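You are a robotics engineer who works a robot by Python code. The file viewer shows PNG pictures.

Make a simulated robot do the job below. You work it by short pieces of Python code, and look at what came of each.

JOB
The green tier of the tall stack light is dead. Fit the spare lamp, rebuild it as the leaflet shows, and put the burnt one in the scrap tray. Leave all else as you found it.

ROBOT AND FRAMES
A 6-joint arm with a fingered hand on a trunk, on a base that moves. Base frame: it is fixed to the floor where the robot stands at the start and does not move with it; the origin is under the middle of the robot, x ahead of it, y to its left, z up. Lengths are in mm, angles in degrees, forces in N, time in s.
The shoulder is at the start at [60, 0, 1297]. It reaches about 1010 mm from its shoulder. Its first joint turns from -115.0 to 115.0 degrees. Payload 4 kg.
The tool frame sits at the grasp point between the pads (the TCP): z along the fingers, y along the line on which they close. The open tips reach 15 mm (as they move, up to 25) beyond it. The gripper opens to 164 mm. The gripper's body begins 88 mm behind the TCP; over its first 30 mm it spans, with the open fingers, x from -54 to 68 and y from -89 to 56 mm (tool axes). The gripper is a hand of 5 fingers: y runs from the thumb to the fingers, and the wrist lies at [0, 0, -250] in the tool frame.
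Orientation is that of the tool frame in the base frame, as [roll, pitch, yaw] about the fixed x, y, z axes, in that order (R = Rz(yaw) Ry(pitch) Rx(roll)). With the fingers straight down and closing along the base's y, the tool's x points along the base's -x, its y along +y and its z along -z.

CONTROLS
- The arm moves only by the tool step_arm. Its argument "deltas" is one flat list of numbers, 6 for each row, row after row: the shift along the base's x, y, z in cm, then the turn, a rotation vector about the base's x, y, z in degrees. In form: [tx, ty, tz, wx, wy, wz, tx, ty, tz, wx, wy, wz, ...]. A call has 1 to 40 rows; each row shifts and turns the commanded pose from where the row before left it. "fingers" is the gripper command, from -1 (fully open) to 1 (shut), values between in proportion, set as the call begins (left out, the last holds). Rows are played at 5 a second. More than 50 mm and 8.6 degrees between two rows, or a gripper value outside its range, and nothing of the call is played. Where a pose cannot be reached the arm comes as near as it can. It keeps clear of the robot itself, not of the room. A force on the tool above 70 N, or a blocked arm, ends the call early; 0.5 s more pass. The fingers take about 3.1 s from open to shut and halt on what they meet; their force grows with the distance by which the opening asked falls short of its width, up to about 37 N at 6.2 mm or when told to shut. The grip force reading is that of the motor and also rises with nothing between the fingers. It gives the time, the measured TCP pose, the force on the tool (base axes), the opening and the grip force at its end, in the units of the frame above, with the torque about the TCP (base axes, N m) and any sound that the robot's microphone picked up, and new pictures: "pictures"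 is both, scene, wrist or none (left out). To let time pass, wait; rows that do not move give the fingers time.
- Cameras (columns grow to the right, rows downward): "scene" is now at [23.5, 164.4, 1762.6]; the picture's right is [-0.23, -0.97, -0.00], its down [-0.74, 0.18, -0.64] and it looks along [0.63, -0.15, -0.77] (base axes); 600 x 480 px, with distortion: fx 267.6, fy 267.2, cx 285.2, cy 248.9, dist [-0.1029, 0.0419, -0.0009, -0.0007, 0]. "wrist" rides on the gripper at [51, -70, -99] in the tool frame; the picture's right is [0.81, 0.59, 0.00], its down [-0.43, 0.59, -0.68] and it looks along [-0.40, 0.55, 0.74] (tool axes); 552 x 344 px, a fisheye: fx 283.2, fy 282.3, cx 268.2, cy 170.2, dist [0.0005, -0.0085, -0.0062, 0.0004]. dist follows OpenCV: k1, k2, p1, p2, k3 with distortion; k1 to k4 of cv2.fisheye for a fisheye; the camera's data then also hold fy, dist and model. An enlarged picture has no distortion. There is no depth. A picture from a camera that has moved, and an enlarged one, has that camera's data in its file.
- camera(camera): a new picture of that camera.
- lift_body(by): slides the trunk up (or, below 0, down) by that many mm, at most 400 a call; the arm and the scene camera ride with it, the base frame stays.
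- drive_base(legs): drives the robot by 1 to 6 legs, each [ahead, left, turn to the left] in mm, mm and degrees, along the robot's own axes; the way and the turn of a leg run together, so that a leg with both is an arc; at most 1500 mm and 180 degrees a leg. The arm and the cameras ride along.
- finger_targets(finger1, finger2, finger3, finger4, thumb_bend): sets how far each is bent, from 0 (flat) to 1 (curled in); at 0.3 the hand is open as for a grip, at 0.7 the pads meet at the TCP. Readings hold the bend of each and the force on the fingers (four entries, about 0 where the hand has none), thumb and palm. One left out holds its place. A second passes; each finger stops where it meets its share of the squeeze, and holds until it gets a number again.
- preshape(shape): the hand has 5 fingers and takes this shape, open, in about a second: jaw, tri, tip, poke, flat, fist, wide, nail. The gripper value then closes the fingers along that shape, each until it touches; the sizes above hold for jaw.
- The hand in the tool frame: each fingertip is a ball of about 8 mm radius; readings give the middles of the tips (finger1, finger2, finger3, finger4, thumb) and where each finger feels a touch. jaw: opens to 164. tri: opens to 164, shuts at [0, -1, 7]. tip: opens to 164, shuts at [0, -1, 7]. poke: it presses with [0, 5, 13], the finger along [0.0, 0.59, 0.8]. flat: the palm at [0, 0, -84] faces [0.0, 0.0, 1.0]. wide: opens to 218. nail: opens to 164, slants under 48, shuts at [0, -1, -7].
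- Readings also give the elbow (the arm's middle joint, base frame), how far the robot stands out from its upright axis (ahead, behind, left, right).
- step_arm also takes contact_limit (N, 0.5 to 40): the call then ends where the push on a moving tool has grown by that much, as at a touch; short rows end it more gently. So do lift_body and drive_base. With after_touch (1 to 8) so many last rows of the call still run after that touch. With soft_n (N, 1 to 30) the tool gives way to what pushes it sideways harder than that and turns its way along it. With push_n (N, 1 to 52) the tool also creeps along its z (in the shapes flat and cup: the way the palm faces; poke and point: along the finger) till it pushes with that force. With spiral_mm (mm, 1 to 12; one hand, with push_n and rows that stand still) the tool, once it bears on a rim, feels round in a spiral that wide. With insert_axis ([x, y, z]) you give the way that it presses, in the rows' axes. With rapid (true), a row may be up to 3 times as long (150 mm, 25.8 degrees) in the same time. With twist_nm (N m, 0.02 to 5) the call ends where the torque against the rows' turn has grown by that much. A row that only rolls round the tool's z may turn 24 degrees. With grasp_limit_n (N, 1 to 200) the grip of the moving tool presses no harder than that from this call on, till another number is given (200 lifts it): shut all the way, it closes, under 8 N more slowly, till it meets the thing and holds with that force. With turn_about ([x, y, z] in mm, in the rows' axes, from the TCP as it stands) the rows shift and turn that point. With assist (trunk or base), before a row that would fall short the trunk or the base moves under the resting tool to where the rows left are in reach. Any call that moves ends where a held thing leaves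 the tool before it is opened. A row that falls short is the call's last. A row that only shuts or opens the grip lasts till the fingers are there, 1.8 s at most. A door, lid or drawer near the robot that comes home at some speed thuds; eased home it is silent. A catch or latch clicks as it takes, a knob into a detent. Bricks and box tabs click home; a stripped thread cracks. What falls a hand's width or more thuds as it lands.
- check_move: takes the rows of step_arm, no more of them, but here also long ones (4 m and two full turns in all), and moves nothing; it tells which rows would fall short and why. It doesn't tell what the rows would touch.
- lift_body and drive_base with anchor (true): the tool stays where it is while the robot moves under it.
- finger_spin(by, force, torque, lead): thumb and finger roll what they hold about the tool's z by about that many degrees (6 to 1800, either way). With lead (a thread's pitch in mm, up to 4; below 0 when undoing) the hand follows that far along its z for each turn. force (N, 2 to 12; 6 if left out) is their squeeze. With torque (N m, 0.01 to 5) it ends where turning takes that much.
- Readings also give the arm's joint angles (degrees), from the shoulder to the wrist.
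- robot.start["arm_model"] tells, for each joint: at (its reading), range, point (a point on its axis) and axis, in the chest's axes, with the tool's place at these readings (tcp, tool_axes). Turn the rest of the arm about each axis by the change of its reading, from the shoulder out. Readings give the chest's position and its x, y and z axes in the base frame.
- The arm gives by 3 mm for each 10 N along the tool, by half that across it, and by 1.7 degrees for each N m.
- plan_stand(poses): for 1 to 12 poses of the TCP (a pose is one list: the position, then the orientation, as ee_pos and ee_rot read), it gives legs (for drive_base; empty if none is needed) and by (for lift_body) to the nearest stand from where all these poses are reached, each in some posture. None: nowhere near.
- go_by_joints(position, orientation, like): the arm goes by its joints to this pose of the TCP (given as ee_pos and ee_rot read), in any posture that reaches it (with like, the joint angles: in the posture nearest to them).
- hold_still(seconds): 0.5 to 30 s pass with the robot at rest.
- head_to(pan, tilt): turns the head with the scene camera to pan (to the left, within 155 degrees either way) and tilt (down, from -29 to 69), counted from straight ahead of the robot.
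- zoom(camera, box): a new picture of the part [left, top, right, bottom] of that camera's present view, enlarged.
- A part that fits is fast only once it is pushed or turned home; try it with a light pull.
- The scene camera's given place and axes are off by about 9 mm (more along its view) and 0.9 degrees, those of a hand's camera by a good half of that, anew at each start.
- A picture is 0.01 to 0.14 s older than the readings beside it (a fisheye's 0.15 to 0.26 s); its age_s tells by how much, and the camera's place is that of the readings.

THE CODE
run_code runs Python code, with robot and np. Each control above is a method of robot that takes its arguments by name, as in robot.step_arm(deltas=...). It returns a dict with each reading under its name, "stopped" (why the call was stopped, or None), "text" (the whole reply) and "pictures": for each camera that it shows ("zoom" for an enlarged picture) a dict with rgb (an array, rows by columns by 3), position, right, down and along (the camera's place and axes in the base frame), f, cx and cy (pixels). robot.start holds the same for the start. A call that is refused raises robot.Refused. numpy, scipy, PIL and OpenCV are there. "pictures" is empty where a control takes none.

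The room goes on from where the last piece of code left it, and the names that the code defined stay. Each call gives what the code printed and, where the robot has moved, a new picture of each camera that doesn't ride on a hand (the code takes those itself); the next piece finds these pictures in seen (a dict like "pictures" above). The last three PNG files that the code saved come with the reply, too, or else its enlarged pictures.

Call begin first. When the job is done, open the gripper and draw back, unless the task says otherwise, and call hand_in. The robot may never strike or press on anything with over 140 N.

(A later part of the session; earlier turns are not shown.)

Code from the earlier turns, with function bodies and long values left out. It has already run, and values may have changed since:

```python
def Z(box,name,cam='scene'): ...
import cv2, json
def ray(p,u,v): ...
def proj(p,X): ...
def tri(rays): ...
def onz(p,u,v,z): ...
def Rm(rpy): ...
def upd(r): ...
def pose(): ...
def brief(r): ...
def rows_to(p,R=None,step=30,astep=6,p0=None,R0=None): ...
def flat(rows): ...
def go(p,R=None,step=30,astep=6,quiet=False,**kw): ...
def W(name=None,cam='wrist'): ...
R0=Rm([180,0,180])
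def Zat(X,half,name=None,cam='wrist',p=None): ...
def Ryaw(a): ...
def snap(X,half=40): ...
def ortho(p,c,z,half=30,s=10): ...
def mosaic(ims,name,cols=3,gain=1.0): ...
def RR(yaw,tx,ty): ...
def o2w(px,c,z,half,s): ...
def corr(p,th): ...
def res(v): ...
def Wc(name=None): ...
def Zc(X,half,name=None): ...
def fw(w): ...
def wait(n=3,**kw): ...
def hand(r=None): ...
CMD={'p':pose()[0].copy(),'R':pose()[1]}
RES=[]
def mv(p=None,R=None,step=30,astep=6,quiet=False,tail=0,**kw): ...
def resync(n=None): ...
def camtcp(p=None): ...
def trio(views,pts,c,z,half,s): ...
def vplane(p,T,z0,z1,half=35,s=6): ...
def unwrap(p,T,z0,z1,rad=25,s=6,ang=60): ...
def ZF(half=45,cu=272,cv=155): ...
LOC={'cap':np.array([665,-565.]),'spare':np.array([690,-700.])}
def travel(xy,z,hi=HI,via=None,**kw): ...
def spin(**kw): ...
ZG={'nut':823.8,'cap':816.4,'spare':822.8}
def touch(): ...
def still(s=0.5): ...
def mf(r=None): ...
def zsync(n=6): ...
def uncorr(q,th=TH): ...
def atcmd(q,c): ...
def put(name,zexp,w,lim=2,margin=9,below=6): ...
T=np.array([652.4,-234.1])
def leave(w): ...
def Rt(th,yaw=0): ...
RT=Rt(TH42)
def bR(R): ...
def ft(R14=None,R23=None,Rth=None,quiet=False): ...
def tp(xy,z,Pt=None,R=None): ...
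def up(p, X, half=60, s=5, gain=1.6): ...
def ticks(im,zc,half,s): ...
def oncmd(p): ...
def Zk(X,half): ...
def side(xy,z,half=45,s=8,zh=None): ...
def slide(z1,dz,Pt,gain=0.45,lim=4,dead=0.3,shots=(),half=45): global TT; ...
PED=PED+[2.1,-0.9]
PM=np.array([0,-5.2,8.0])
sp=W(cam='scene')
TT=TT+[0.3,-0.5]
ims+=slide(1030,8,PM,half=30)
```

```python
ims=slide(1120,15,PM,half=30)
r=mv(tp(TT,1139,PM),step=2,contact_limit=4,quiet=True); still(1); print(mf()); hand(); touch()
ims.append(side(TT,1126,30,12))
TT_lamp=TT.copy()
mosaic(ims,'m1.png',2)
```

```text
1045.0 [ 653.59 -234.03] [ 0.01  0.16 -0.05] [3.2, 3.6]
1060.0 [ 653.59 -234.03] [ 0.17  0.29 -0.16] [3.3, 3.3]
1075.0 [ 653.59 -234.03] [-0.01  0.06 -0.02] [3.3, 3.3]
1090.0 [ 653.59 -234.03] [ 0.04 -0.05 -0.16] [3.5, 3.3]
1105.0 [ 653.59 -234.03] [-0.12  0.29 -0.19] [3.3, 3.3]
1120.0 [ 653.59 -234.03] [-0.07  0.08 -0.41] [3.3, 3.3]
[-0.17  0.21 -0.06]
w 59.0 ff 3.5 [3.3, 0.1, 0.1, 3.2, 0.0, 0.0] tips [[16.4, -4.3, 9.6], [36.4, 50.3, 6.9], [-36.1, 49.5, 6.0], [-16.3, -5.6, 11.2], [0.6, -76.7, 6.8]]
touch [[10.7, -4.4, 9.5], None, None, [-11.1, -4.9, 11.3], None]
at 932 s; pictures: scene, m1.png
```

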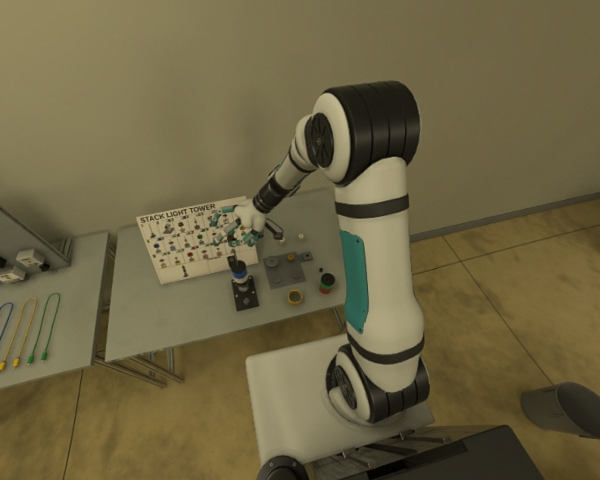

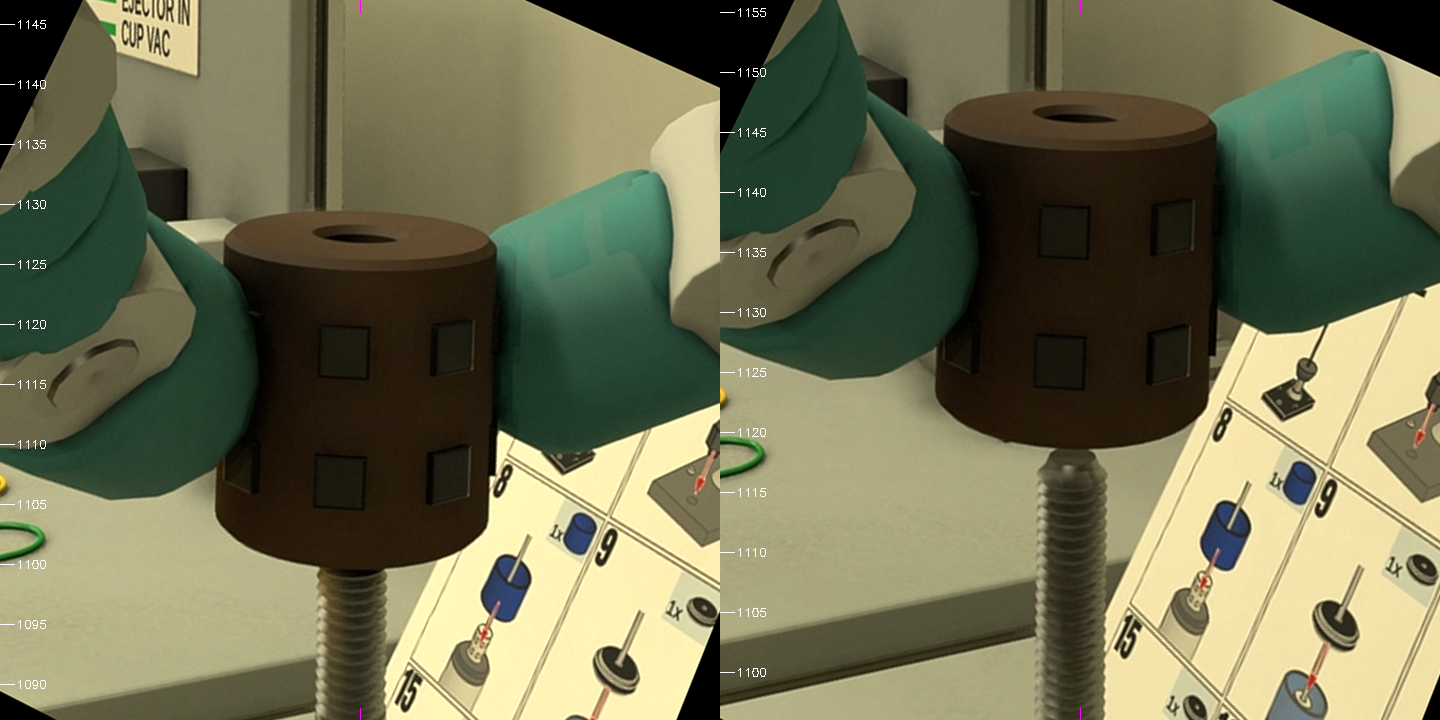

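```python
mv(tp(TT,1165,PM),step=8,quiet=True)
mv(tp([645,-320],1165,PM),step=15,quiet=True)
mv(tp(PED,1050,PM),step=18,quiet=True)
mv(tp(PED,925,PM),step=14,quiet=True)
r=mv(tp(PED,904,PM),step=3,contact_limit=2,quiet=True); still()
ims=[side(PED,890,36,10)]
r=mv(tp(PED,890,PM),step=0.5,contact_limit=1.5); still(1); print(mf(),(CMD['p']+RT.apply(PM)))
ims.append(side(PED,890,36,10))
mosaic(ims,'m1.png',2)
```

```text
!! stopped in row 20: the force on the tool changed by as much as was asked; the commanded pose now lies on the row's line, as far along as the tool got []
cmd [ 578.1  -566.69  904.4 ] t 948.3 pos [575.2, -566.9, 904.4] rot [137.9, 0.0, -179.7] F [-0.3, 0.5, 2.0] T [0.0, -0.01, -0.05] w 59.3 ff 3.3 stop stopped in row 20: the force on the tool changed by as much as was asked; the commanded pose now lies on the row's line, as far along as the tool got
[ 0.02 -0.09  1.35] [ 578.1  -565.2   894.98]
at 949 s; pictures: scene, m1.png
```

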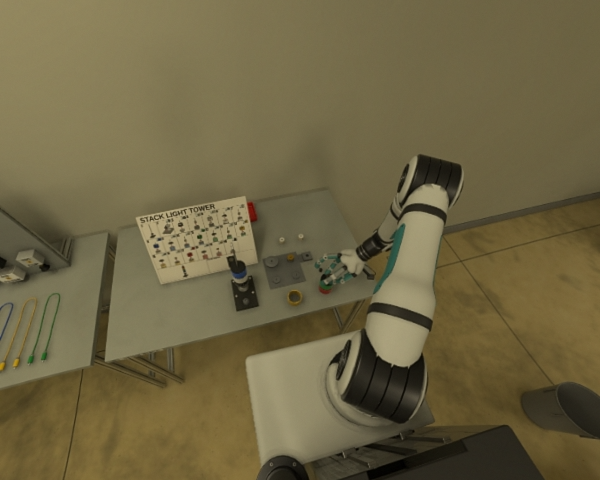

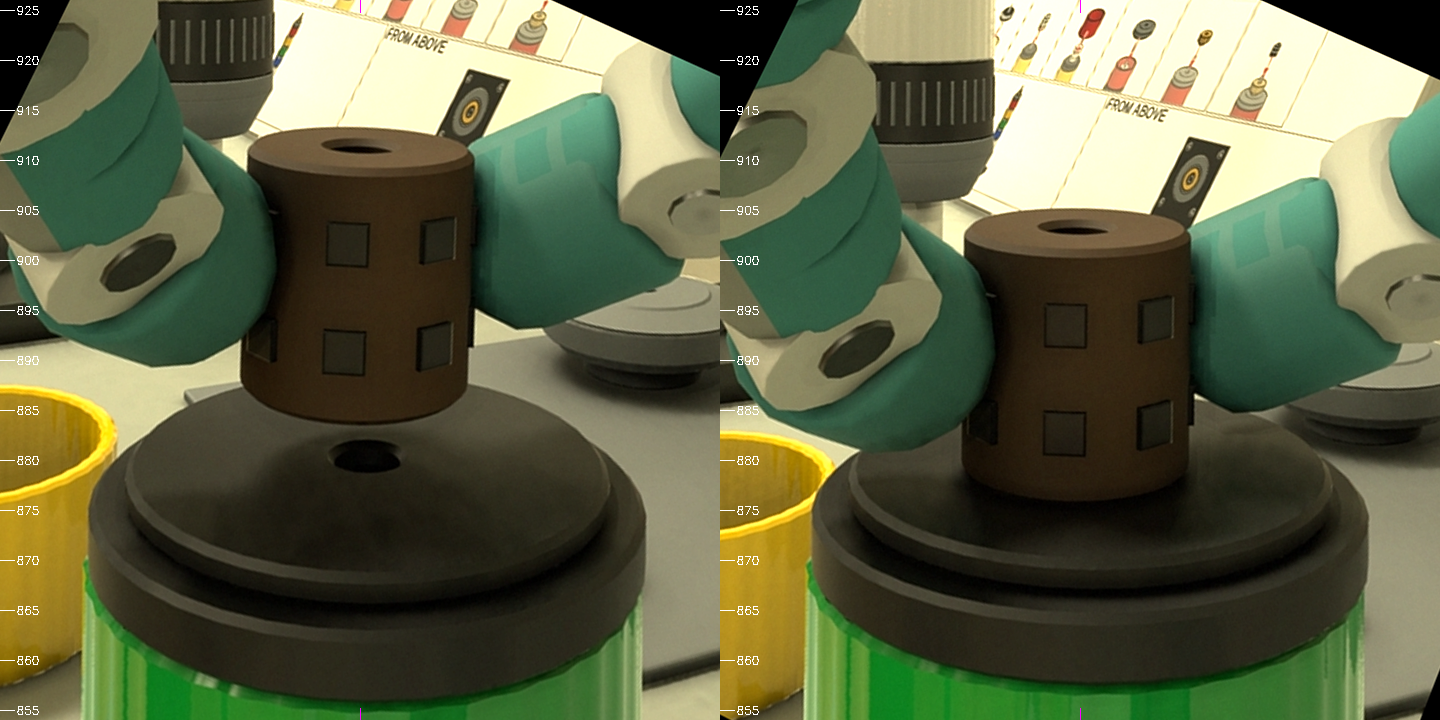

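```python
ZP_lamp=895.5
ft(36); still(1); ims=[side(PED,890,36,10)]
mv(tp(PED,960,PM),step=8,quiet=True); mv([*PED,1050],quiet=True)
RES.clear()
r=mv([*PED,1050],R0,fingers=fw(50),tail=3); print(r['joint angles']); RES.clear()
for q in [[0,-20,0],[0,0,0],[20,0,0],[0,0,0],[-20,0,0],[0,0,0],[0,20,0],[0,0,0],[0,0,-40],[0,0,-80]]:
    mv(np.array([*PED,1050])+q,tail=2,quiet=True)
resync()
mv([577,-564,930],R0,tail=1); still()
def top(xy,z,half=20,s=12,zh=45,gain=1.6):
    zk=Zk([*xy,z],zh); im=np.clip(ortho(zk,xy,z,half,s)*gain,0,255).astype(np.uint8); c=int(half*s)
    cv2.drawMarker(im,(c,c),(255,0,255),cv2.MARKER_CROSS,14,1); return im
ims.append(top([577,-564],904.5,30,12,60))
mosaic(ims,'m1.png',2)
```

```text
[0.57, 0.44, 0.44, 0.56, 0.39] [0.1, 0.0, 0.0, 0.1, 0.1, 0.0] [[33.1, -11.3, 8.2], [36.4, 50.3, 6.9], [-36.1, 49.5, 6.0], [-33.7, -11.6, 8.2], [0.6, -76.7, 6.8]] None None
cmd [ 578.1 -565.2 1050. ] t 956.8 pos [576.6, -564.8, 1048.7] rot [-179.9, 0.0, -179.8] F [0.0, 0.2, 0.1] T [0.01, -0.04, 0.01] w 49.0 ff 0.0 stop None
[15.7, 28.3, 0.0, 123.5, -0.1, 28.2, -105.9]
resync [-1.85  0.39 -0.2  -0.09  0.01  0.22] 10
cmd [ 577. -564.  930.] t 967.1 pos [577.1, -565.7, 930.1] rot [-180.0, -0.1, -179.7] F [-0.3, 1.1, 0.4] T [0.0, 0.02, 0.04] w 49.0 ff 0.0 stop None
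at 968 s; pictures: scene, m1.png
```

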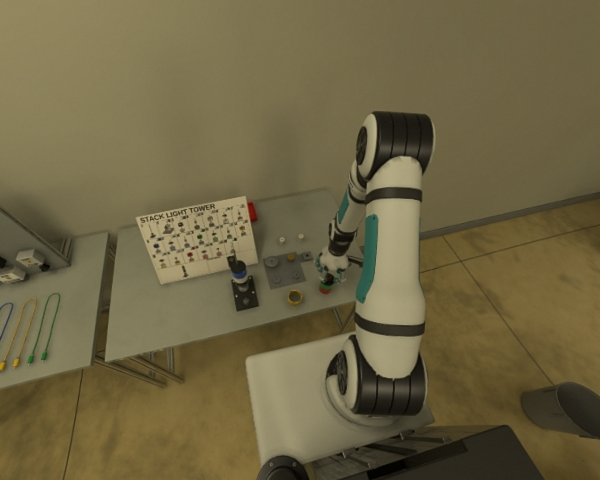

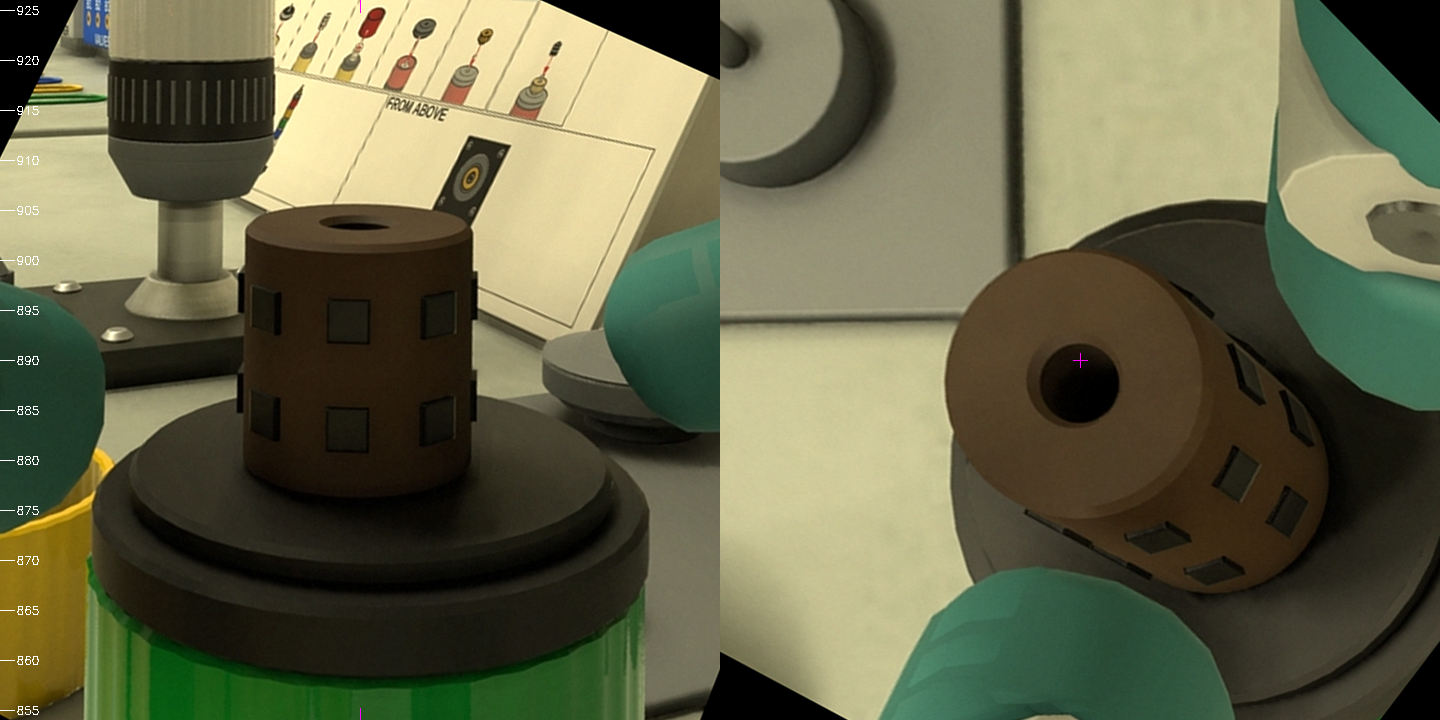

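```python
PC=np.array([575.4,-563.6])
mv([*PC,900],step=3,contact_limit=2,fingers=fw(40),tail=1)
r=wait(8,fingers=1,grasp_limit_n=7); still(1); print(mf()); hand()
mv([*PC,915],step=2,quiet=True); still(); ims=[ZF(80)['rgb']]
LOC['burnt']=np.array([785,-640.])
def put(name,zexp,w,lim=2,margin=9,below=6,hi=1170):
    xy=LOC[name]
    travel(xy,zexp+margin+12,hi=hi)
    mv([*xy,zexp+margin],step=4,quiet=True)
    r=mv([*xy,zexp-below],step=0.7,contact_limit=lim); still(1); print('F',mf())
    ZG[name]=CMD['p'][2]
    ok=bool(r['stopped']) and abs(CMD['p'][2]-zexp)<3.5
    im=ZF(80)['rgb']
    if not ok: print('NOT RELEASED'); return False,[im]
    wait(6,fingers=fw(w)); still(); im2=ZF(80)['rgb']
    RES.clear()
    mv([*xy,CMD['p'][2]+40],step=8,quiet=True,tail=2)
    im3=ZF(80,272,120)['rgb']
    for z in np.linspace(CMD['p'][2],hi,6)[1:]: mv([*xy,z],quiet=True,tail=1)
    zsync(6)
    return True,[im,im2,im3]
ok,im=put('burnt',820,40,hi=990); ims+=im
if ok:
    travel(LOC['spare'],855,hi=990); still(); ims.append(cv2.resize(top(LOC['spare'],824,23,12,50),(552,552)))
mosaic(ims,'m1.png',3,1.4)
```

```text
cmd [ 575.4 -563.6  900. ] t 970.1 pos [575.7, -564.0, 899.5] rot [-179.9, 0.0, -179.8] F [0.1, 0.6, 0.0] T [0.03, 0.04, 0.0] w 39.8 ff 0.0 stop None
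[-0.22 -0.11  0.26]
w 15.0 ff 6.3 [6.3, 7.8, 5.2, 6.9, 6.6, 0.0] tips [[15.6, -5.0, 6.9], [9.4, 13.4, 7.8], [-11.4, 14.5, 6.5], [-16.8, -4.8, 7.0], [0.3, -16.2, 7.3]]
cmd [ 785. -640.  841.] t 980.8 pos [786.0, -638.6, 840.8] rot [-179.9, 0.0, -179.8] F [-0.7, 0.6, -0.1] T [-0.03, -0.02, 0.02] w 15.4 ff 7.3 stop None
!! stopped in row 13: the force on the tool changed by as much as was asked; the commanded pose now lies on the row's line, as far along as the tool got []
cmd [ 785.  -640.   821.5] t 984.9 pos [785.6, -641.2, 821.5] rot [-179.8, -0.1, -179.8] F [-0.2, 0.1, 1.1] T [-0.02, 0.03, 0.0] w 15.6 ff 6.8 stop stopped in row 13: the force on the tool changed by as much as was asked; the commanded pose now lies on the row's line, as far along as the tool got
F [-0.19 -0.11  0.94]
zsync [ 0.65 -0.87 -0.27 -0.2   0.03  0.22]
cmd [ 690. -700.  855.] t 997.8 pos [690.3, -700.1, 855.6] rot [-179.9, 0.0, -179.8] F [0.7, -0.2, -0.7] T [0.01, -0.01, 0.03] w 39.5 ff 0.0 stop None
at 998 s; pictures: scene, m1.png
```

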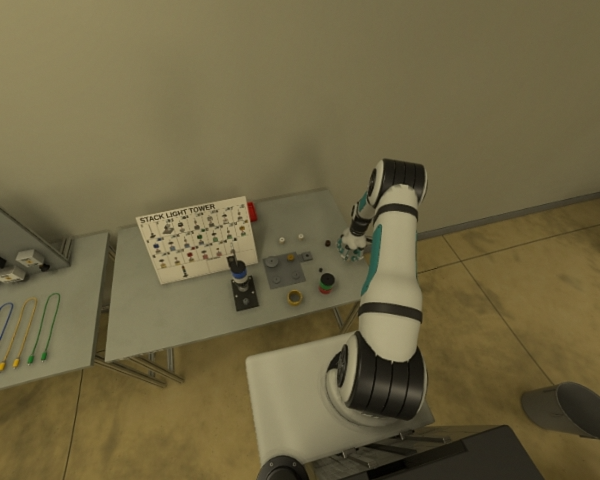

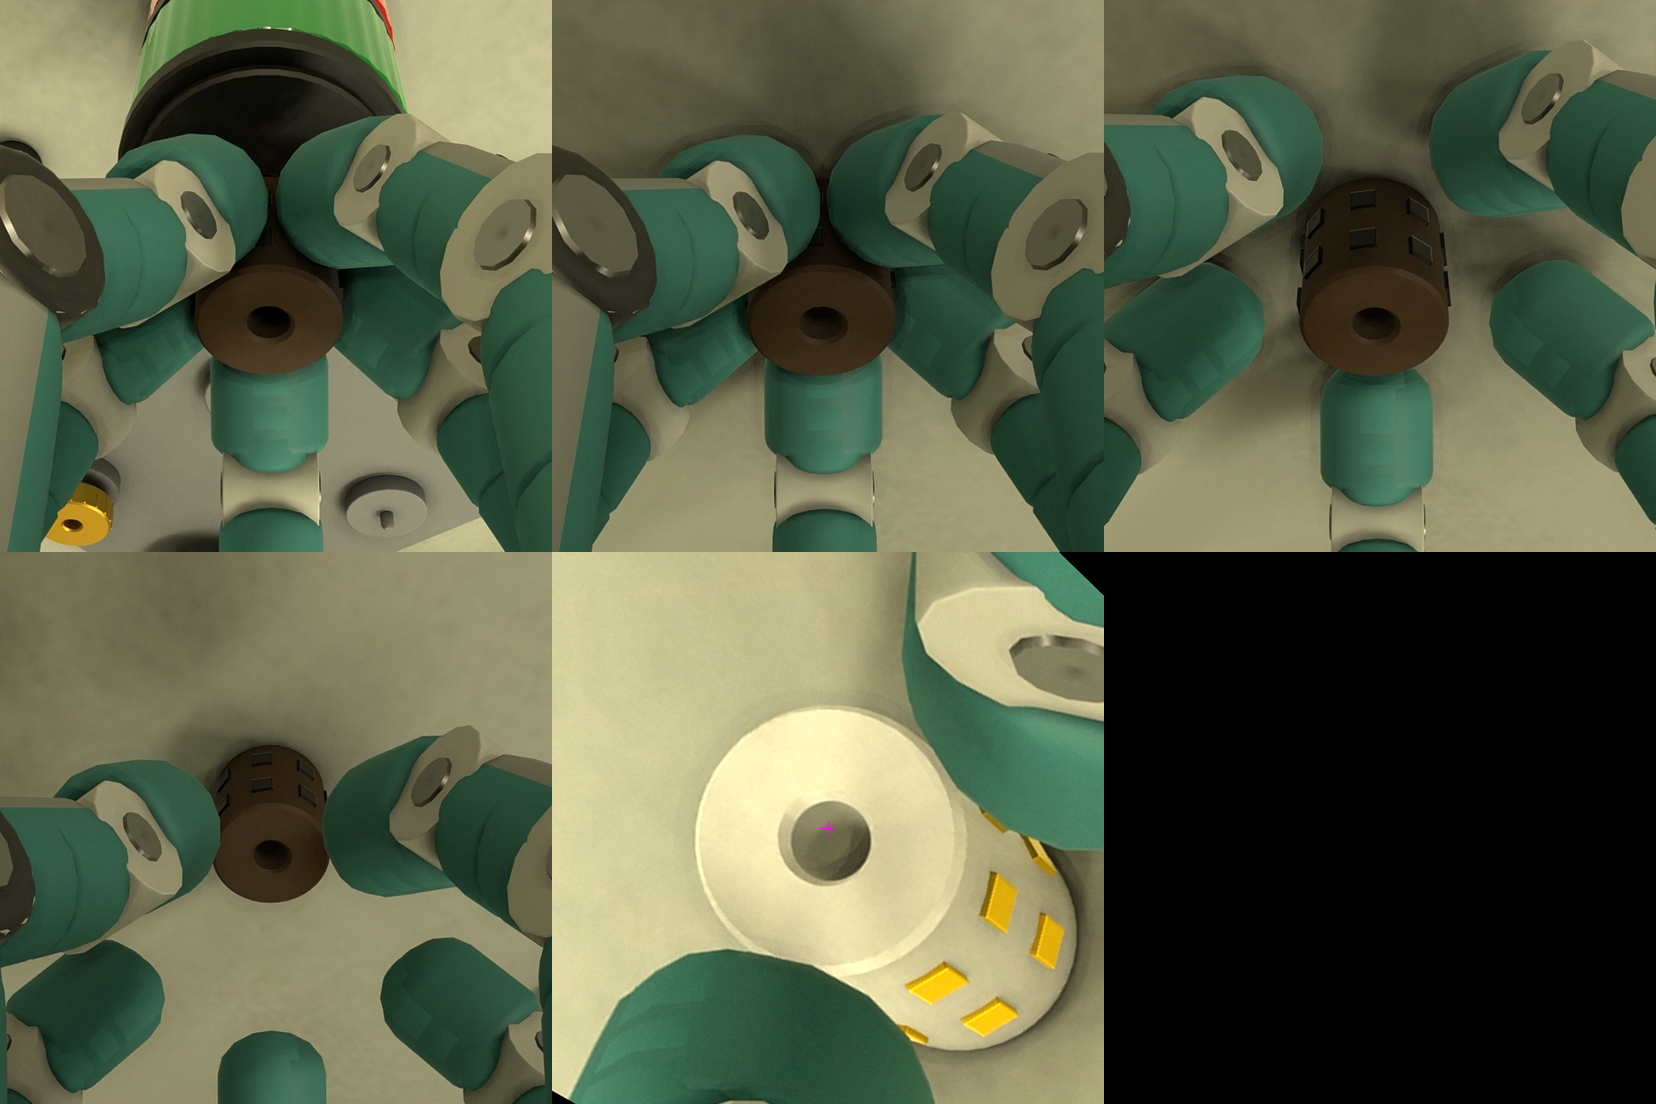

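```python
LOC['spare']=np.array([689.2,-699.7])
mv([*LOC['spare'],821.5],step=3,contact_limit=2,tail=1)
r=wait(8,fingers=1,grasp_limit_n=7); still(1); print(mf()); hand()
mv([*LOC['spare'],840],step=3,quiet=True)
LOC['spare']=PC.copy()
ok,ims=put('spare',900,40,hi=1000)
mosaic(ims,'m1.png',3,1.4)
```

```text
cmd [ 689.2 -699.7  821.5] t 1001.2 pos [689.6, -700.4, 821.0] rot [-179.9, 0.0, -179.8] F [-0.7, -0.3, -0.2] T [-0.02, 0.01, 0.01] w 39.5 ff 0.1 stop None
[-0.14  0.08  0.17]
w 15.1 ff 6.4 [5.8, 8.2, 7.1, 7.6, 6.5, 0.0] tips [[14.8, -4.5, 7.3], [10.8, 13.0, 8.1], [-10.2, 13.8, 6.3], [-16.8, -5.4, 7.0], [-0.8, -16.0, 7.2]]
cmd [ 575.4 -563.6  921. ] t 1011.5 pos [573.9, -563.3, 921.9] rot [179.7, 0.0, -179.8] F [0.6, 0.8, 0.0] T [-0.03, -0.03, -0.05] w 16.0 ff 6.7 stop None
!! stopped in row 16: the force on the tool changed by as much as was asked; the commanded pose now lies on the row's line, as far along as the tool got []
cmd [ 575.4 -563.6  900.6] t 1016.3 pos [575.8, -562.3, 900.6] rot [179.7, 0.0, -179.8] F [-0.8, 0.7, 0.8] T [0.01, 0.01, 0.0] w 15.9 ff 6.9 stop stopped in row 16: the force on the tool changed by as much as was asked; the commanded pose now lies on the row's line, as far along as the tool got
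F [ 0.19 -0.06  0.62]
zsync [-0.03  0.02 -0.17  0.3   0.    0.25]
at 1025 s; pictures: scene, m1.png
```

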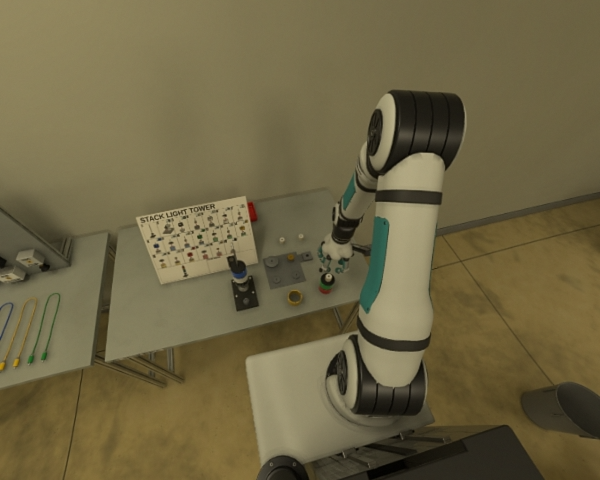

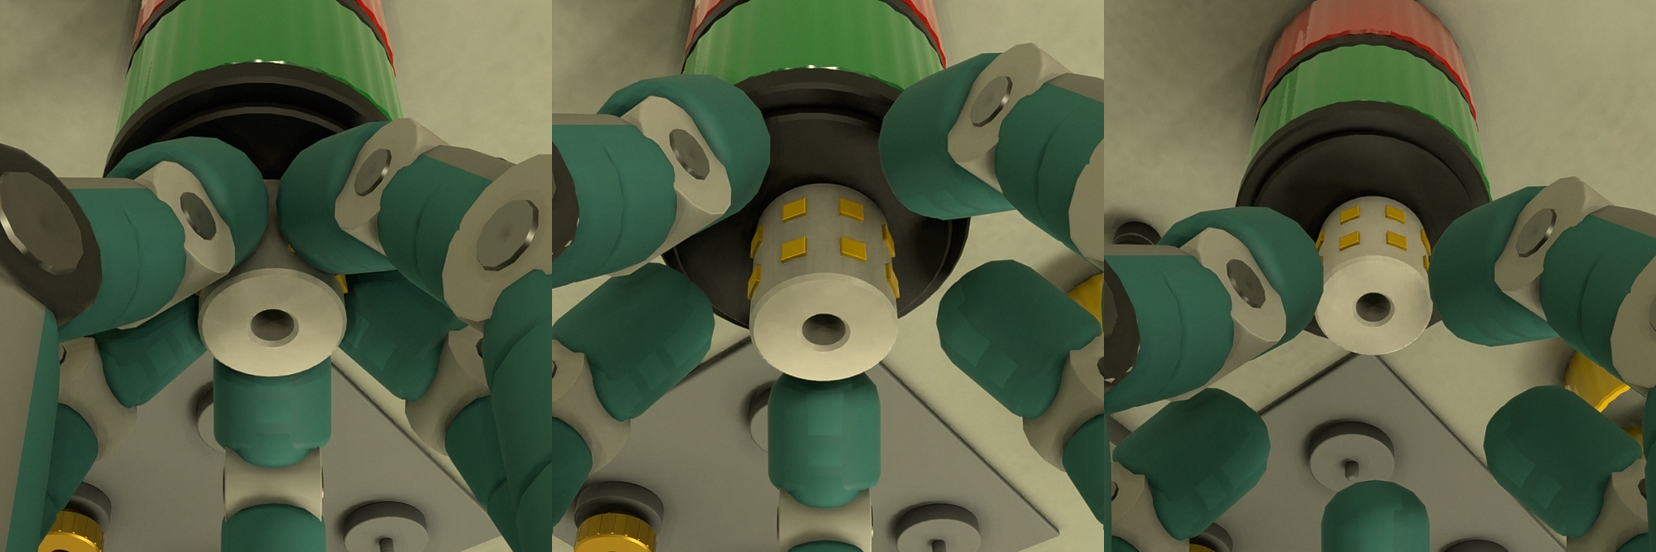

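```python
PED=np.array([576.4,-564.0])
r=mv(tp(PED,1000,PM),RT,tail=1); print(r['joint angles'])
ft(36,60,75,quiet=True); still(1.5); hand()
mv(tp(PED,925,PM),step=10,quiet=True)
r=mv(tp(PED,896,PM),step=2,contact_limit=1.5); still()
ft(26,quiet=True); still()
mosaic([side(PED,892,30,12)],'m1.png',1)
```

```text
cmd [ 576.4  -565.49 1009.42] t 1027.8 pos [576.4, -565.5, 1008.8] rot [137.8, -0.1, -179.9] F [0.1, 0.8, -0.1] T [0.02, 0.02, 0.03] w 39.3 ff 0.1 stop None
[34.7, 49.7, 0.0, 105.3, 39.8, 59.4, -156.2]
w 60.5 ff 0.1 [0.1, 0.0, 0.0, 0.0, 0.0, 0.1] tips [[34.1, -10.9, 6.4], [29.2, 41.9, 8.7], [-29.4, 42.0, 7.9], [-35.2, -10.7, 7.5], [0.3, -79.1, 6.8]]
cmd [ 576.4  -565.49  905.42] t 1035.9 pos [575.0, -566.1, 904.5] rot [137.8, -0.1, -179.9] F [-1.1, 0.4, -1.3] T [-0.01, 0.0, -0.02] w 60.9 ff 0.0 stop None
at 1038 s; pictures: scene, m1.png
```

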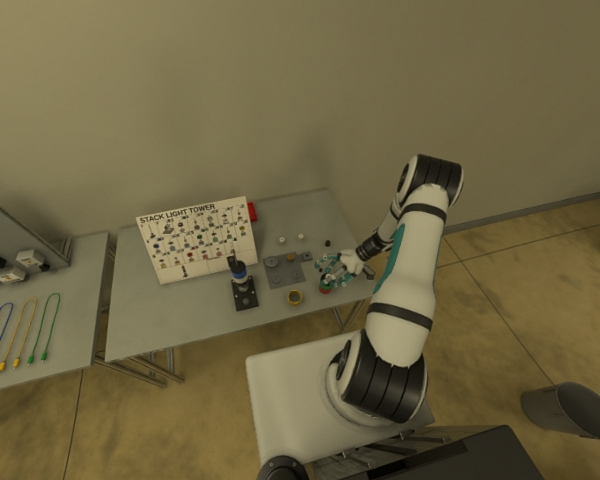

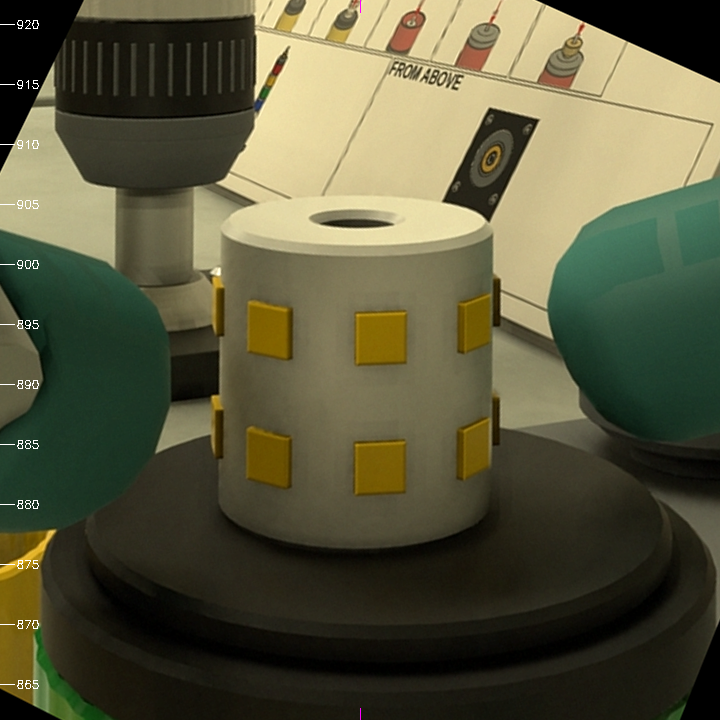

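```python
r=mv(tp(PED,894.8,PM),step=1,quiet=True)
wait(1,grasp_limit_n=10); ft(8); still(1); print(mf()); touch()
wait(1,grasp_limit_n=28); ft(8); still(1); print(mf()); touch()
ims=[side(PED,892,30,12)]
r=mv(tp(PED,910,PM),step=1.5,contact_limit=6,quiet=True); still(1); print(mf()); hand(); touch()
ims.append(side(PED,907,30,12))
mosaic(ims,'m1.png',2)
```

```text
[0.64, 0.44, 0.44, 0.64, 0.38] [0.6, 0.0, 0.0, 0.6, 0.0, 0.1] [[17.6, -5.9, 7.0], [35.8, 49.3, 7.5], [-36.0, 49.6, 7.6], [-18.8, -5.9, 7.1], [-0.4, -79.5, 6.1]] [[10.5, -5.2, 7.7], None, None, [-11.4, -4.5, 8.0], None] None
[ 0.02 -0.27  1.23]
touch [[11.0, -4.0, 9.7], None, None, [-10.1, -5.4, 11.5], None]
[0.64, 0.44, 0.44, 0.64, 0.39] [4.8, 0.0, 0.1, 4.2, 0.1, 0.1] [[16.9, -3.0, 11.1], [35.8, 49.3, 7.5], [-36.0, 49.6, 7.6], [-14.8, -4.2, 10.1], [-1.0, -76.1, 6.2]] [[11.1, -1.8, 11.4], None, None, [-10.1, -2.5, 11.8], None] None
[-0.07 -0.06  1.27]
touch [[10.7, -2.3, 12.2], None, None, [-8.8, -1.7, 11.4], None]
[-0.06  0.13 -0.19]
w 59.1 ff 3.8 [3.8, 0.0, 0.0, 3.6, 0.0, 0.0] tips [[15.6, -3.9, 11.2], [35.8, 49.3, 7.5], [-36.0, 49.6, 7.6], [-13.4, -5.3, 10.1], [-1.0, -76.1, 6.2]]
touch [[11.7, -3.3, 11.7], None, None, [-8.8, -2.9, 11.9], None]
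at 1047 s; pictures: scene, m1.png
```

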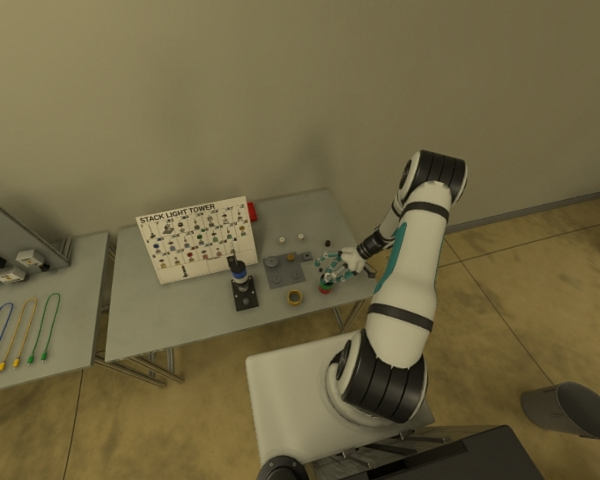

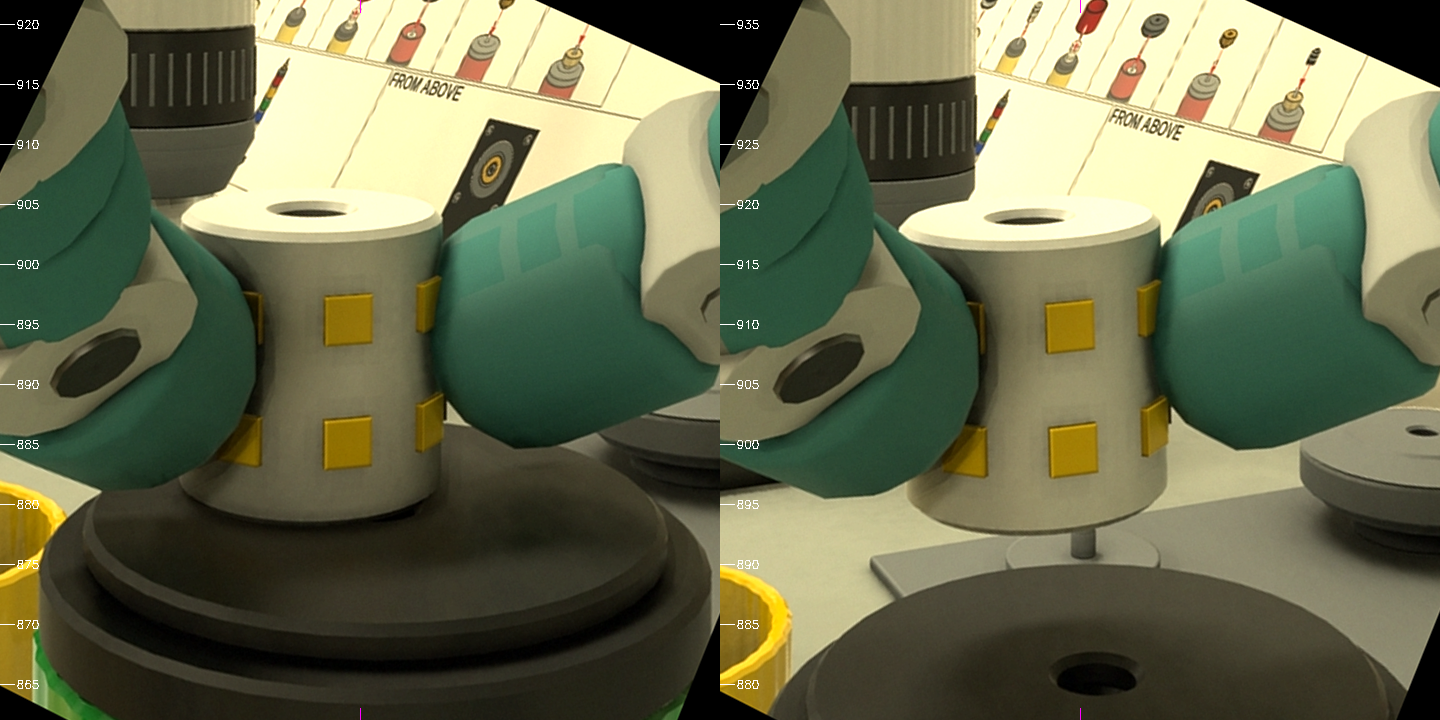

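```python
P2=PED+[1.5,-8]
mv(tp(P2,903,PM),step=3,quiet=True)
r=mv(tp(P2,890,PM),step=0.5,contact_limit=1.5); still(1); print(mf(),(CMD['p']+RT.apply(PM)))
ft(30); still(1)
mv(tp(PED+[0.5,3],895,PM),step=2,quiet=True); still()
mosaic([side(PED+[0.5,3],892,30,12)],'m1.png',1)
```

```text
!! stopped in row 19: the force on the tool changed by as much as was asked; the commanded pose now lies on the row's line, as far along as the tool got []
cmd [ 577.9  -573.49  903.1 ] t 1052.5 pos [577.0, -574.2, 903.1] rot [137.8, -0.1, -179.9] F [-0.1, -0.3, 1.1] T [0.02, 0.01, 0.03] w 59.3 ff 3.8 stop stopped in row 19: the force on the tool changed by as much as was asked; the commanded pose now lies on the row's line, as far along as the tool got
[-0.18 -0.02  0.48] [ 577.9  -572.    893.68]
[0.59, 0.44, 0.44, 0.59, 0.39] [0.1, 0.0, 0.1, 0.0, 0.1, 0.0] [[29.3, -10.6, 6.7], [35.8, 49.3, 7.5], [-36.0, 49.6, 7.6], [-29.3, -8.9, 7.3], [-1.0, -76.1, 6.2]] None None
at 1058 s; pictures: scene, m1.png
```

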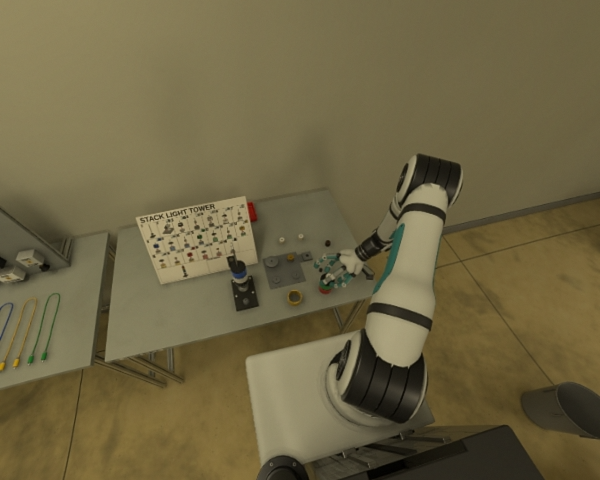

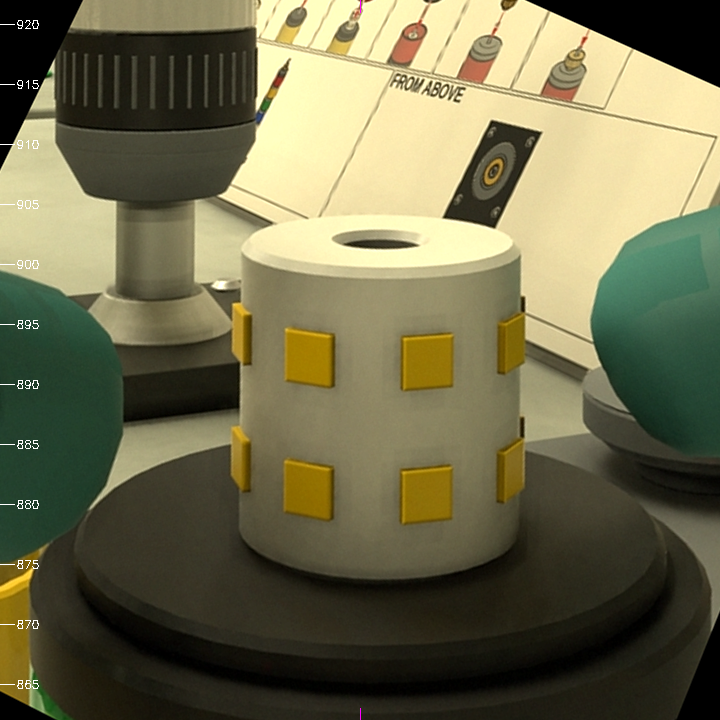

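```python
P3=PED+[0.6,3]
r=mv(tp(P3,893.5,PM),step=1,quiet=True); ft(24,quiet=True)
wait(1,grasp_limit_n=10); ft(8); still(1); print(mf()); touch()
ims=[side(P3,890.5,30,12)]
wait(1,grasp_limit_n=26); ft(8); still(1); print(mf()); touch()
r=mv(tp(P3,910,PM),step=1.5,contact_limit=6,quiet=True); still(1); print(mf()); hand(); touch()
ims.append(side(P3,907,30,12))
mosaic(ims,'m1.png',2)
```

```text
[0.64, 0.44, 0.44, 0.64, 0.38] [1.5, 0.1, 0.0, 1.4, 0.0, 0.1] [[17.5, -5.2, 7.6], [35.8, 49.3, 7.5], [-36.0, 49.6, 7.6], [-17.8, -5.1, 8.7], [-0.3, -79.3, 5.6]] [[11.1, -4.4, 8.9], None, None, [-11.1, -6.5, 6.8], None] None
[-0.35 -0.49  1.96]
touch [[10.4, -5.2, 10.0], None, None, [-11.0, -7.1, 8.0], None]
[0.63, 0.44, 0.44, 0.64, 0.39] [3.7, 0.1, 0.0, 3.5, 0.0, 0.0] [[16.8, -3.7, 10.7], [35.8, 49.3, 7.5], [-36.0, 49.6, 7.6], [-16.9, -4.5, 10.4], [-0.4, -76.6, 6.0]] [[10.9, -2.3, 11.4], None, None, [-10.9, -4.0, 10.2], None] None
[-0.26 -0.27  1.95]
touch [[9.8, -3.8, 10.4], None, None, [-11.4, -4.0, 9.7], None]
[ 0.09  0.07 -0.1 ]
w 59.8 ff 3.9 [3.4, 0.0, 0.1, 3.3, 0.1, 0.0] tips [[16.2, -3.6, 10.9], [35.8, 49.3, 7.5], [-36.0, 49.6, 7.6], [-16.8, -5.0, 10.4], [-0.4, -76.6, 6.0]]
touch [[10.3, -4.1, 12.2], None, None, [-10.6, -4.6, 9.9], None]
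at 1068 s; pictures: scene, m1.png
```

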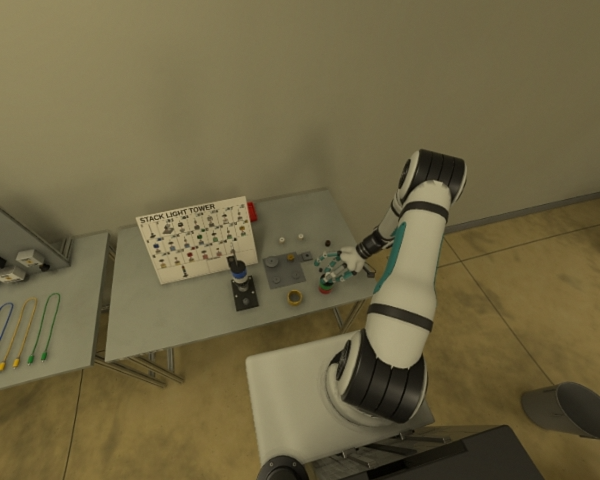

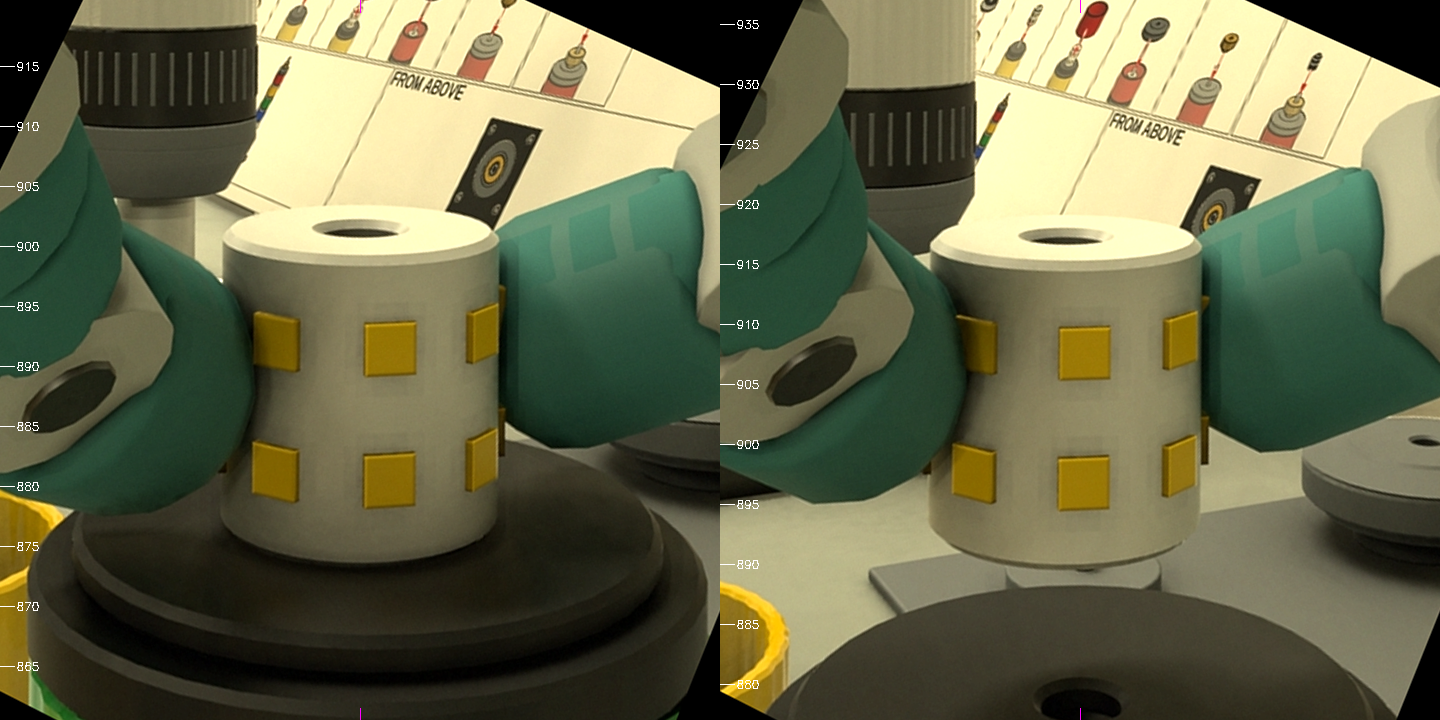

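```python
TT=np.array([652.1,-234.7])
RES.clear()
mv(tp(P3,1050,PM),step=14,quiet=True,tail=1); mv(tp([645,-320],1170,PM),step=18,quiet=True,tail=1); mv(tp(TT,1170,PM),step=12,quiet=True,tail=1)
mv(tp(TT,1150,PM),step=4,quiet=True,tail=1)
r=mv(tp(TT,1140,PM),step=2,contact_limit=1.5,tail=1); still(1); print(np.array(RES), np.mean(RES,0))
mosaic([side(TT,1126,30,12)],'m1.png',1)
sp=W(cam='scene'); zz=Zat([*T,1120],22,'m2.png',cam='scene',p=sp)
```

```text
cmd [ 652.1  -236.19 1149.42] t 1079.3 pos [651.3, -234.9, 1150.1] rot [137.8, -0.1, -179.9] F [0.6, -0.6, 0.8] T [-0.02, -0.01, 0.0] w 59.8 ff 3.4 stop None
[[ 0.2  -0.51  1.18  0.2   0.1  -0.  ]
 [-1.7  -1.01  0.08  0.2   0.1   0.1 ]
 [-0.8   1.89  0.18  0.2   0.1   0.1 ]
 [-1.5   0.39  1.38  0.2   0.2   0.1 ]
 [-0.8   1.29  0.68  0.2   0.1   0.1 ]] [-0.92  0.41  0.7   0.2   0.12  0.08]
at 1080 s; pictures: scene, m1.png, m2.png
```

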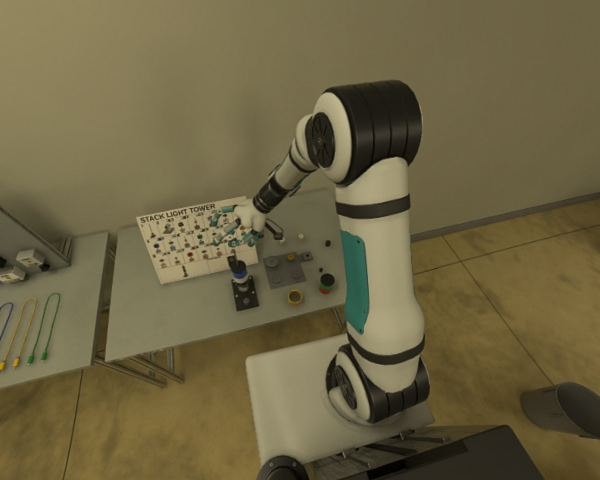

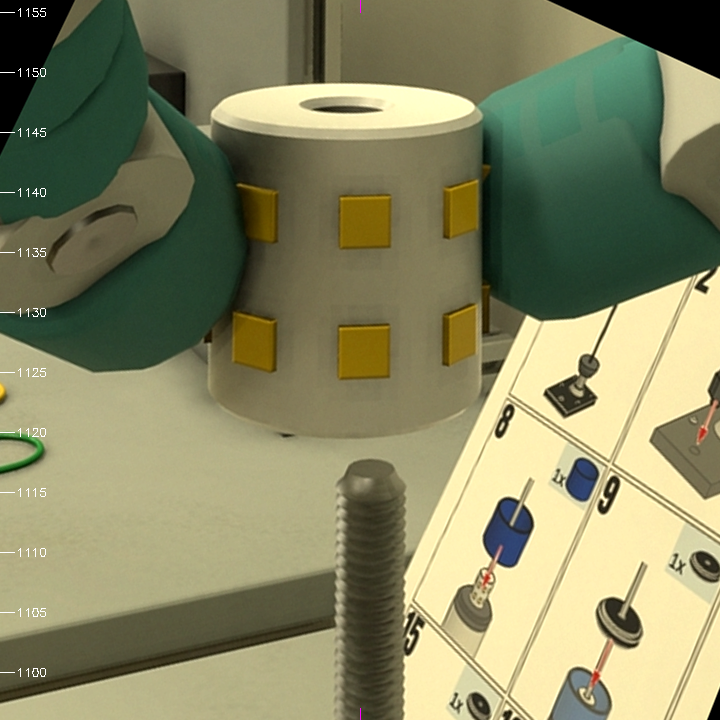

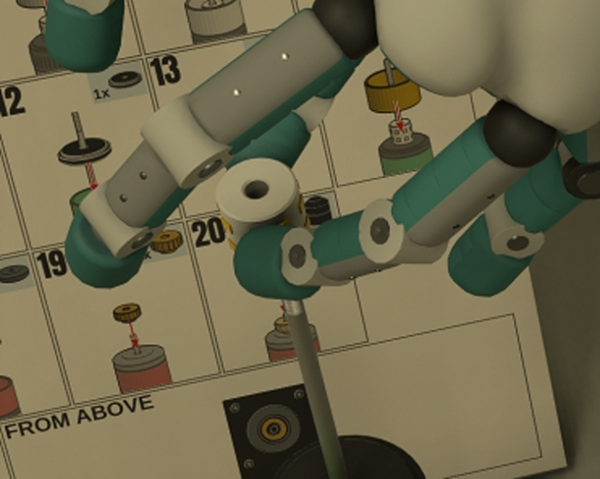

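```python
TT=TT+[1.9,-1.1]
r=mv(tp(TT,1138,PM),step=1,tail=1); still(1)
def scene_side(z,half=30,s=12,lo=45):
    sp=W(cam='scene'); zz=Zat([*T,z-15],20,cam='scene',p=sp)
    im=vplane(zz,T,z-lo-half,z+half+15,half,8); im=np.clip(im*1.6,0,255).astype(np.uint8)
    return im
i2=scene_side(1125)
mosaic([side(TT,1126,30,12),i2],'m1.png',2)
```

```text
cmd [ 654.   -237.29 1147.42] t 1081.2 pos [652.8, -237.0, 1148.3] rot [137.8, -0.1, -179.9] F [0.4, -0.1, -0.8] T [0.01, 0.0, 0.0] w 59.8 ff 3.3 stop None
at 1082 s; pictures: scene, m1.png
```

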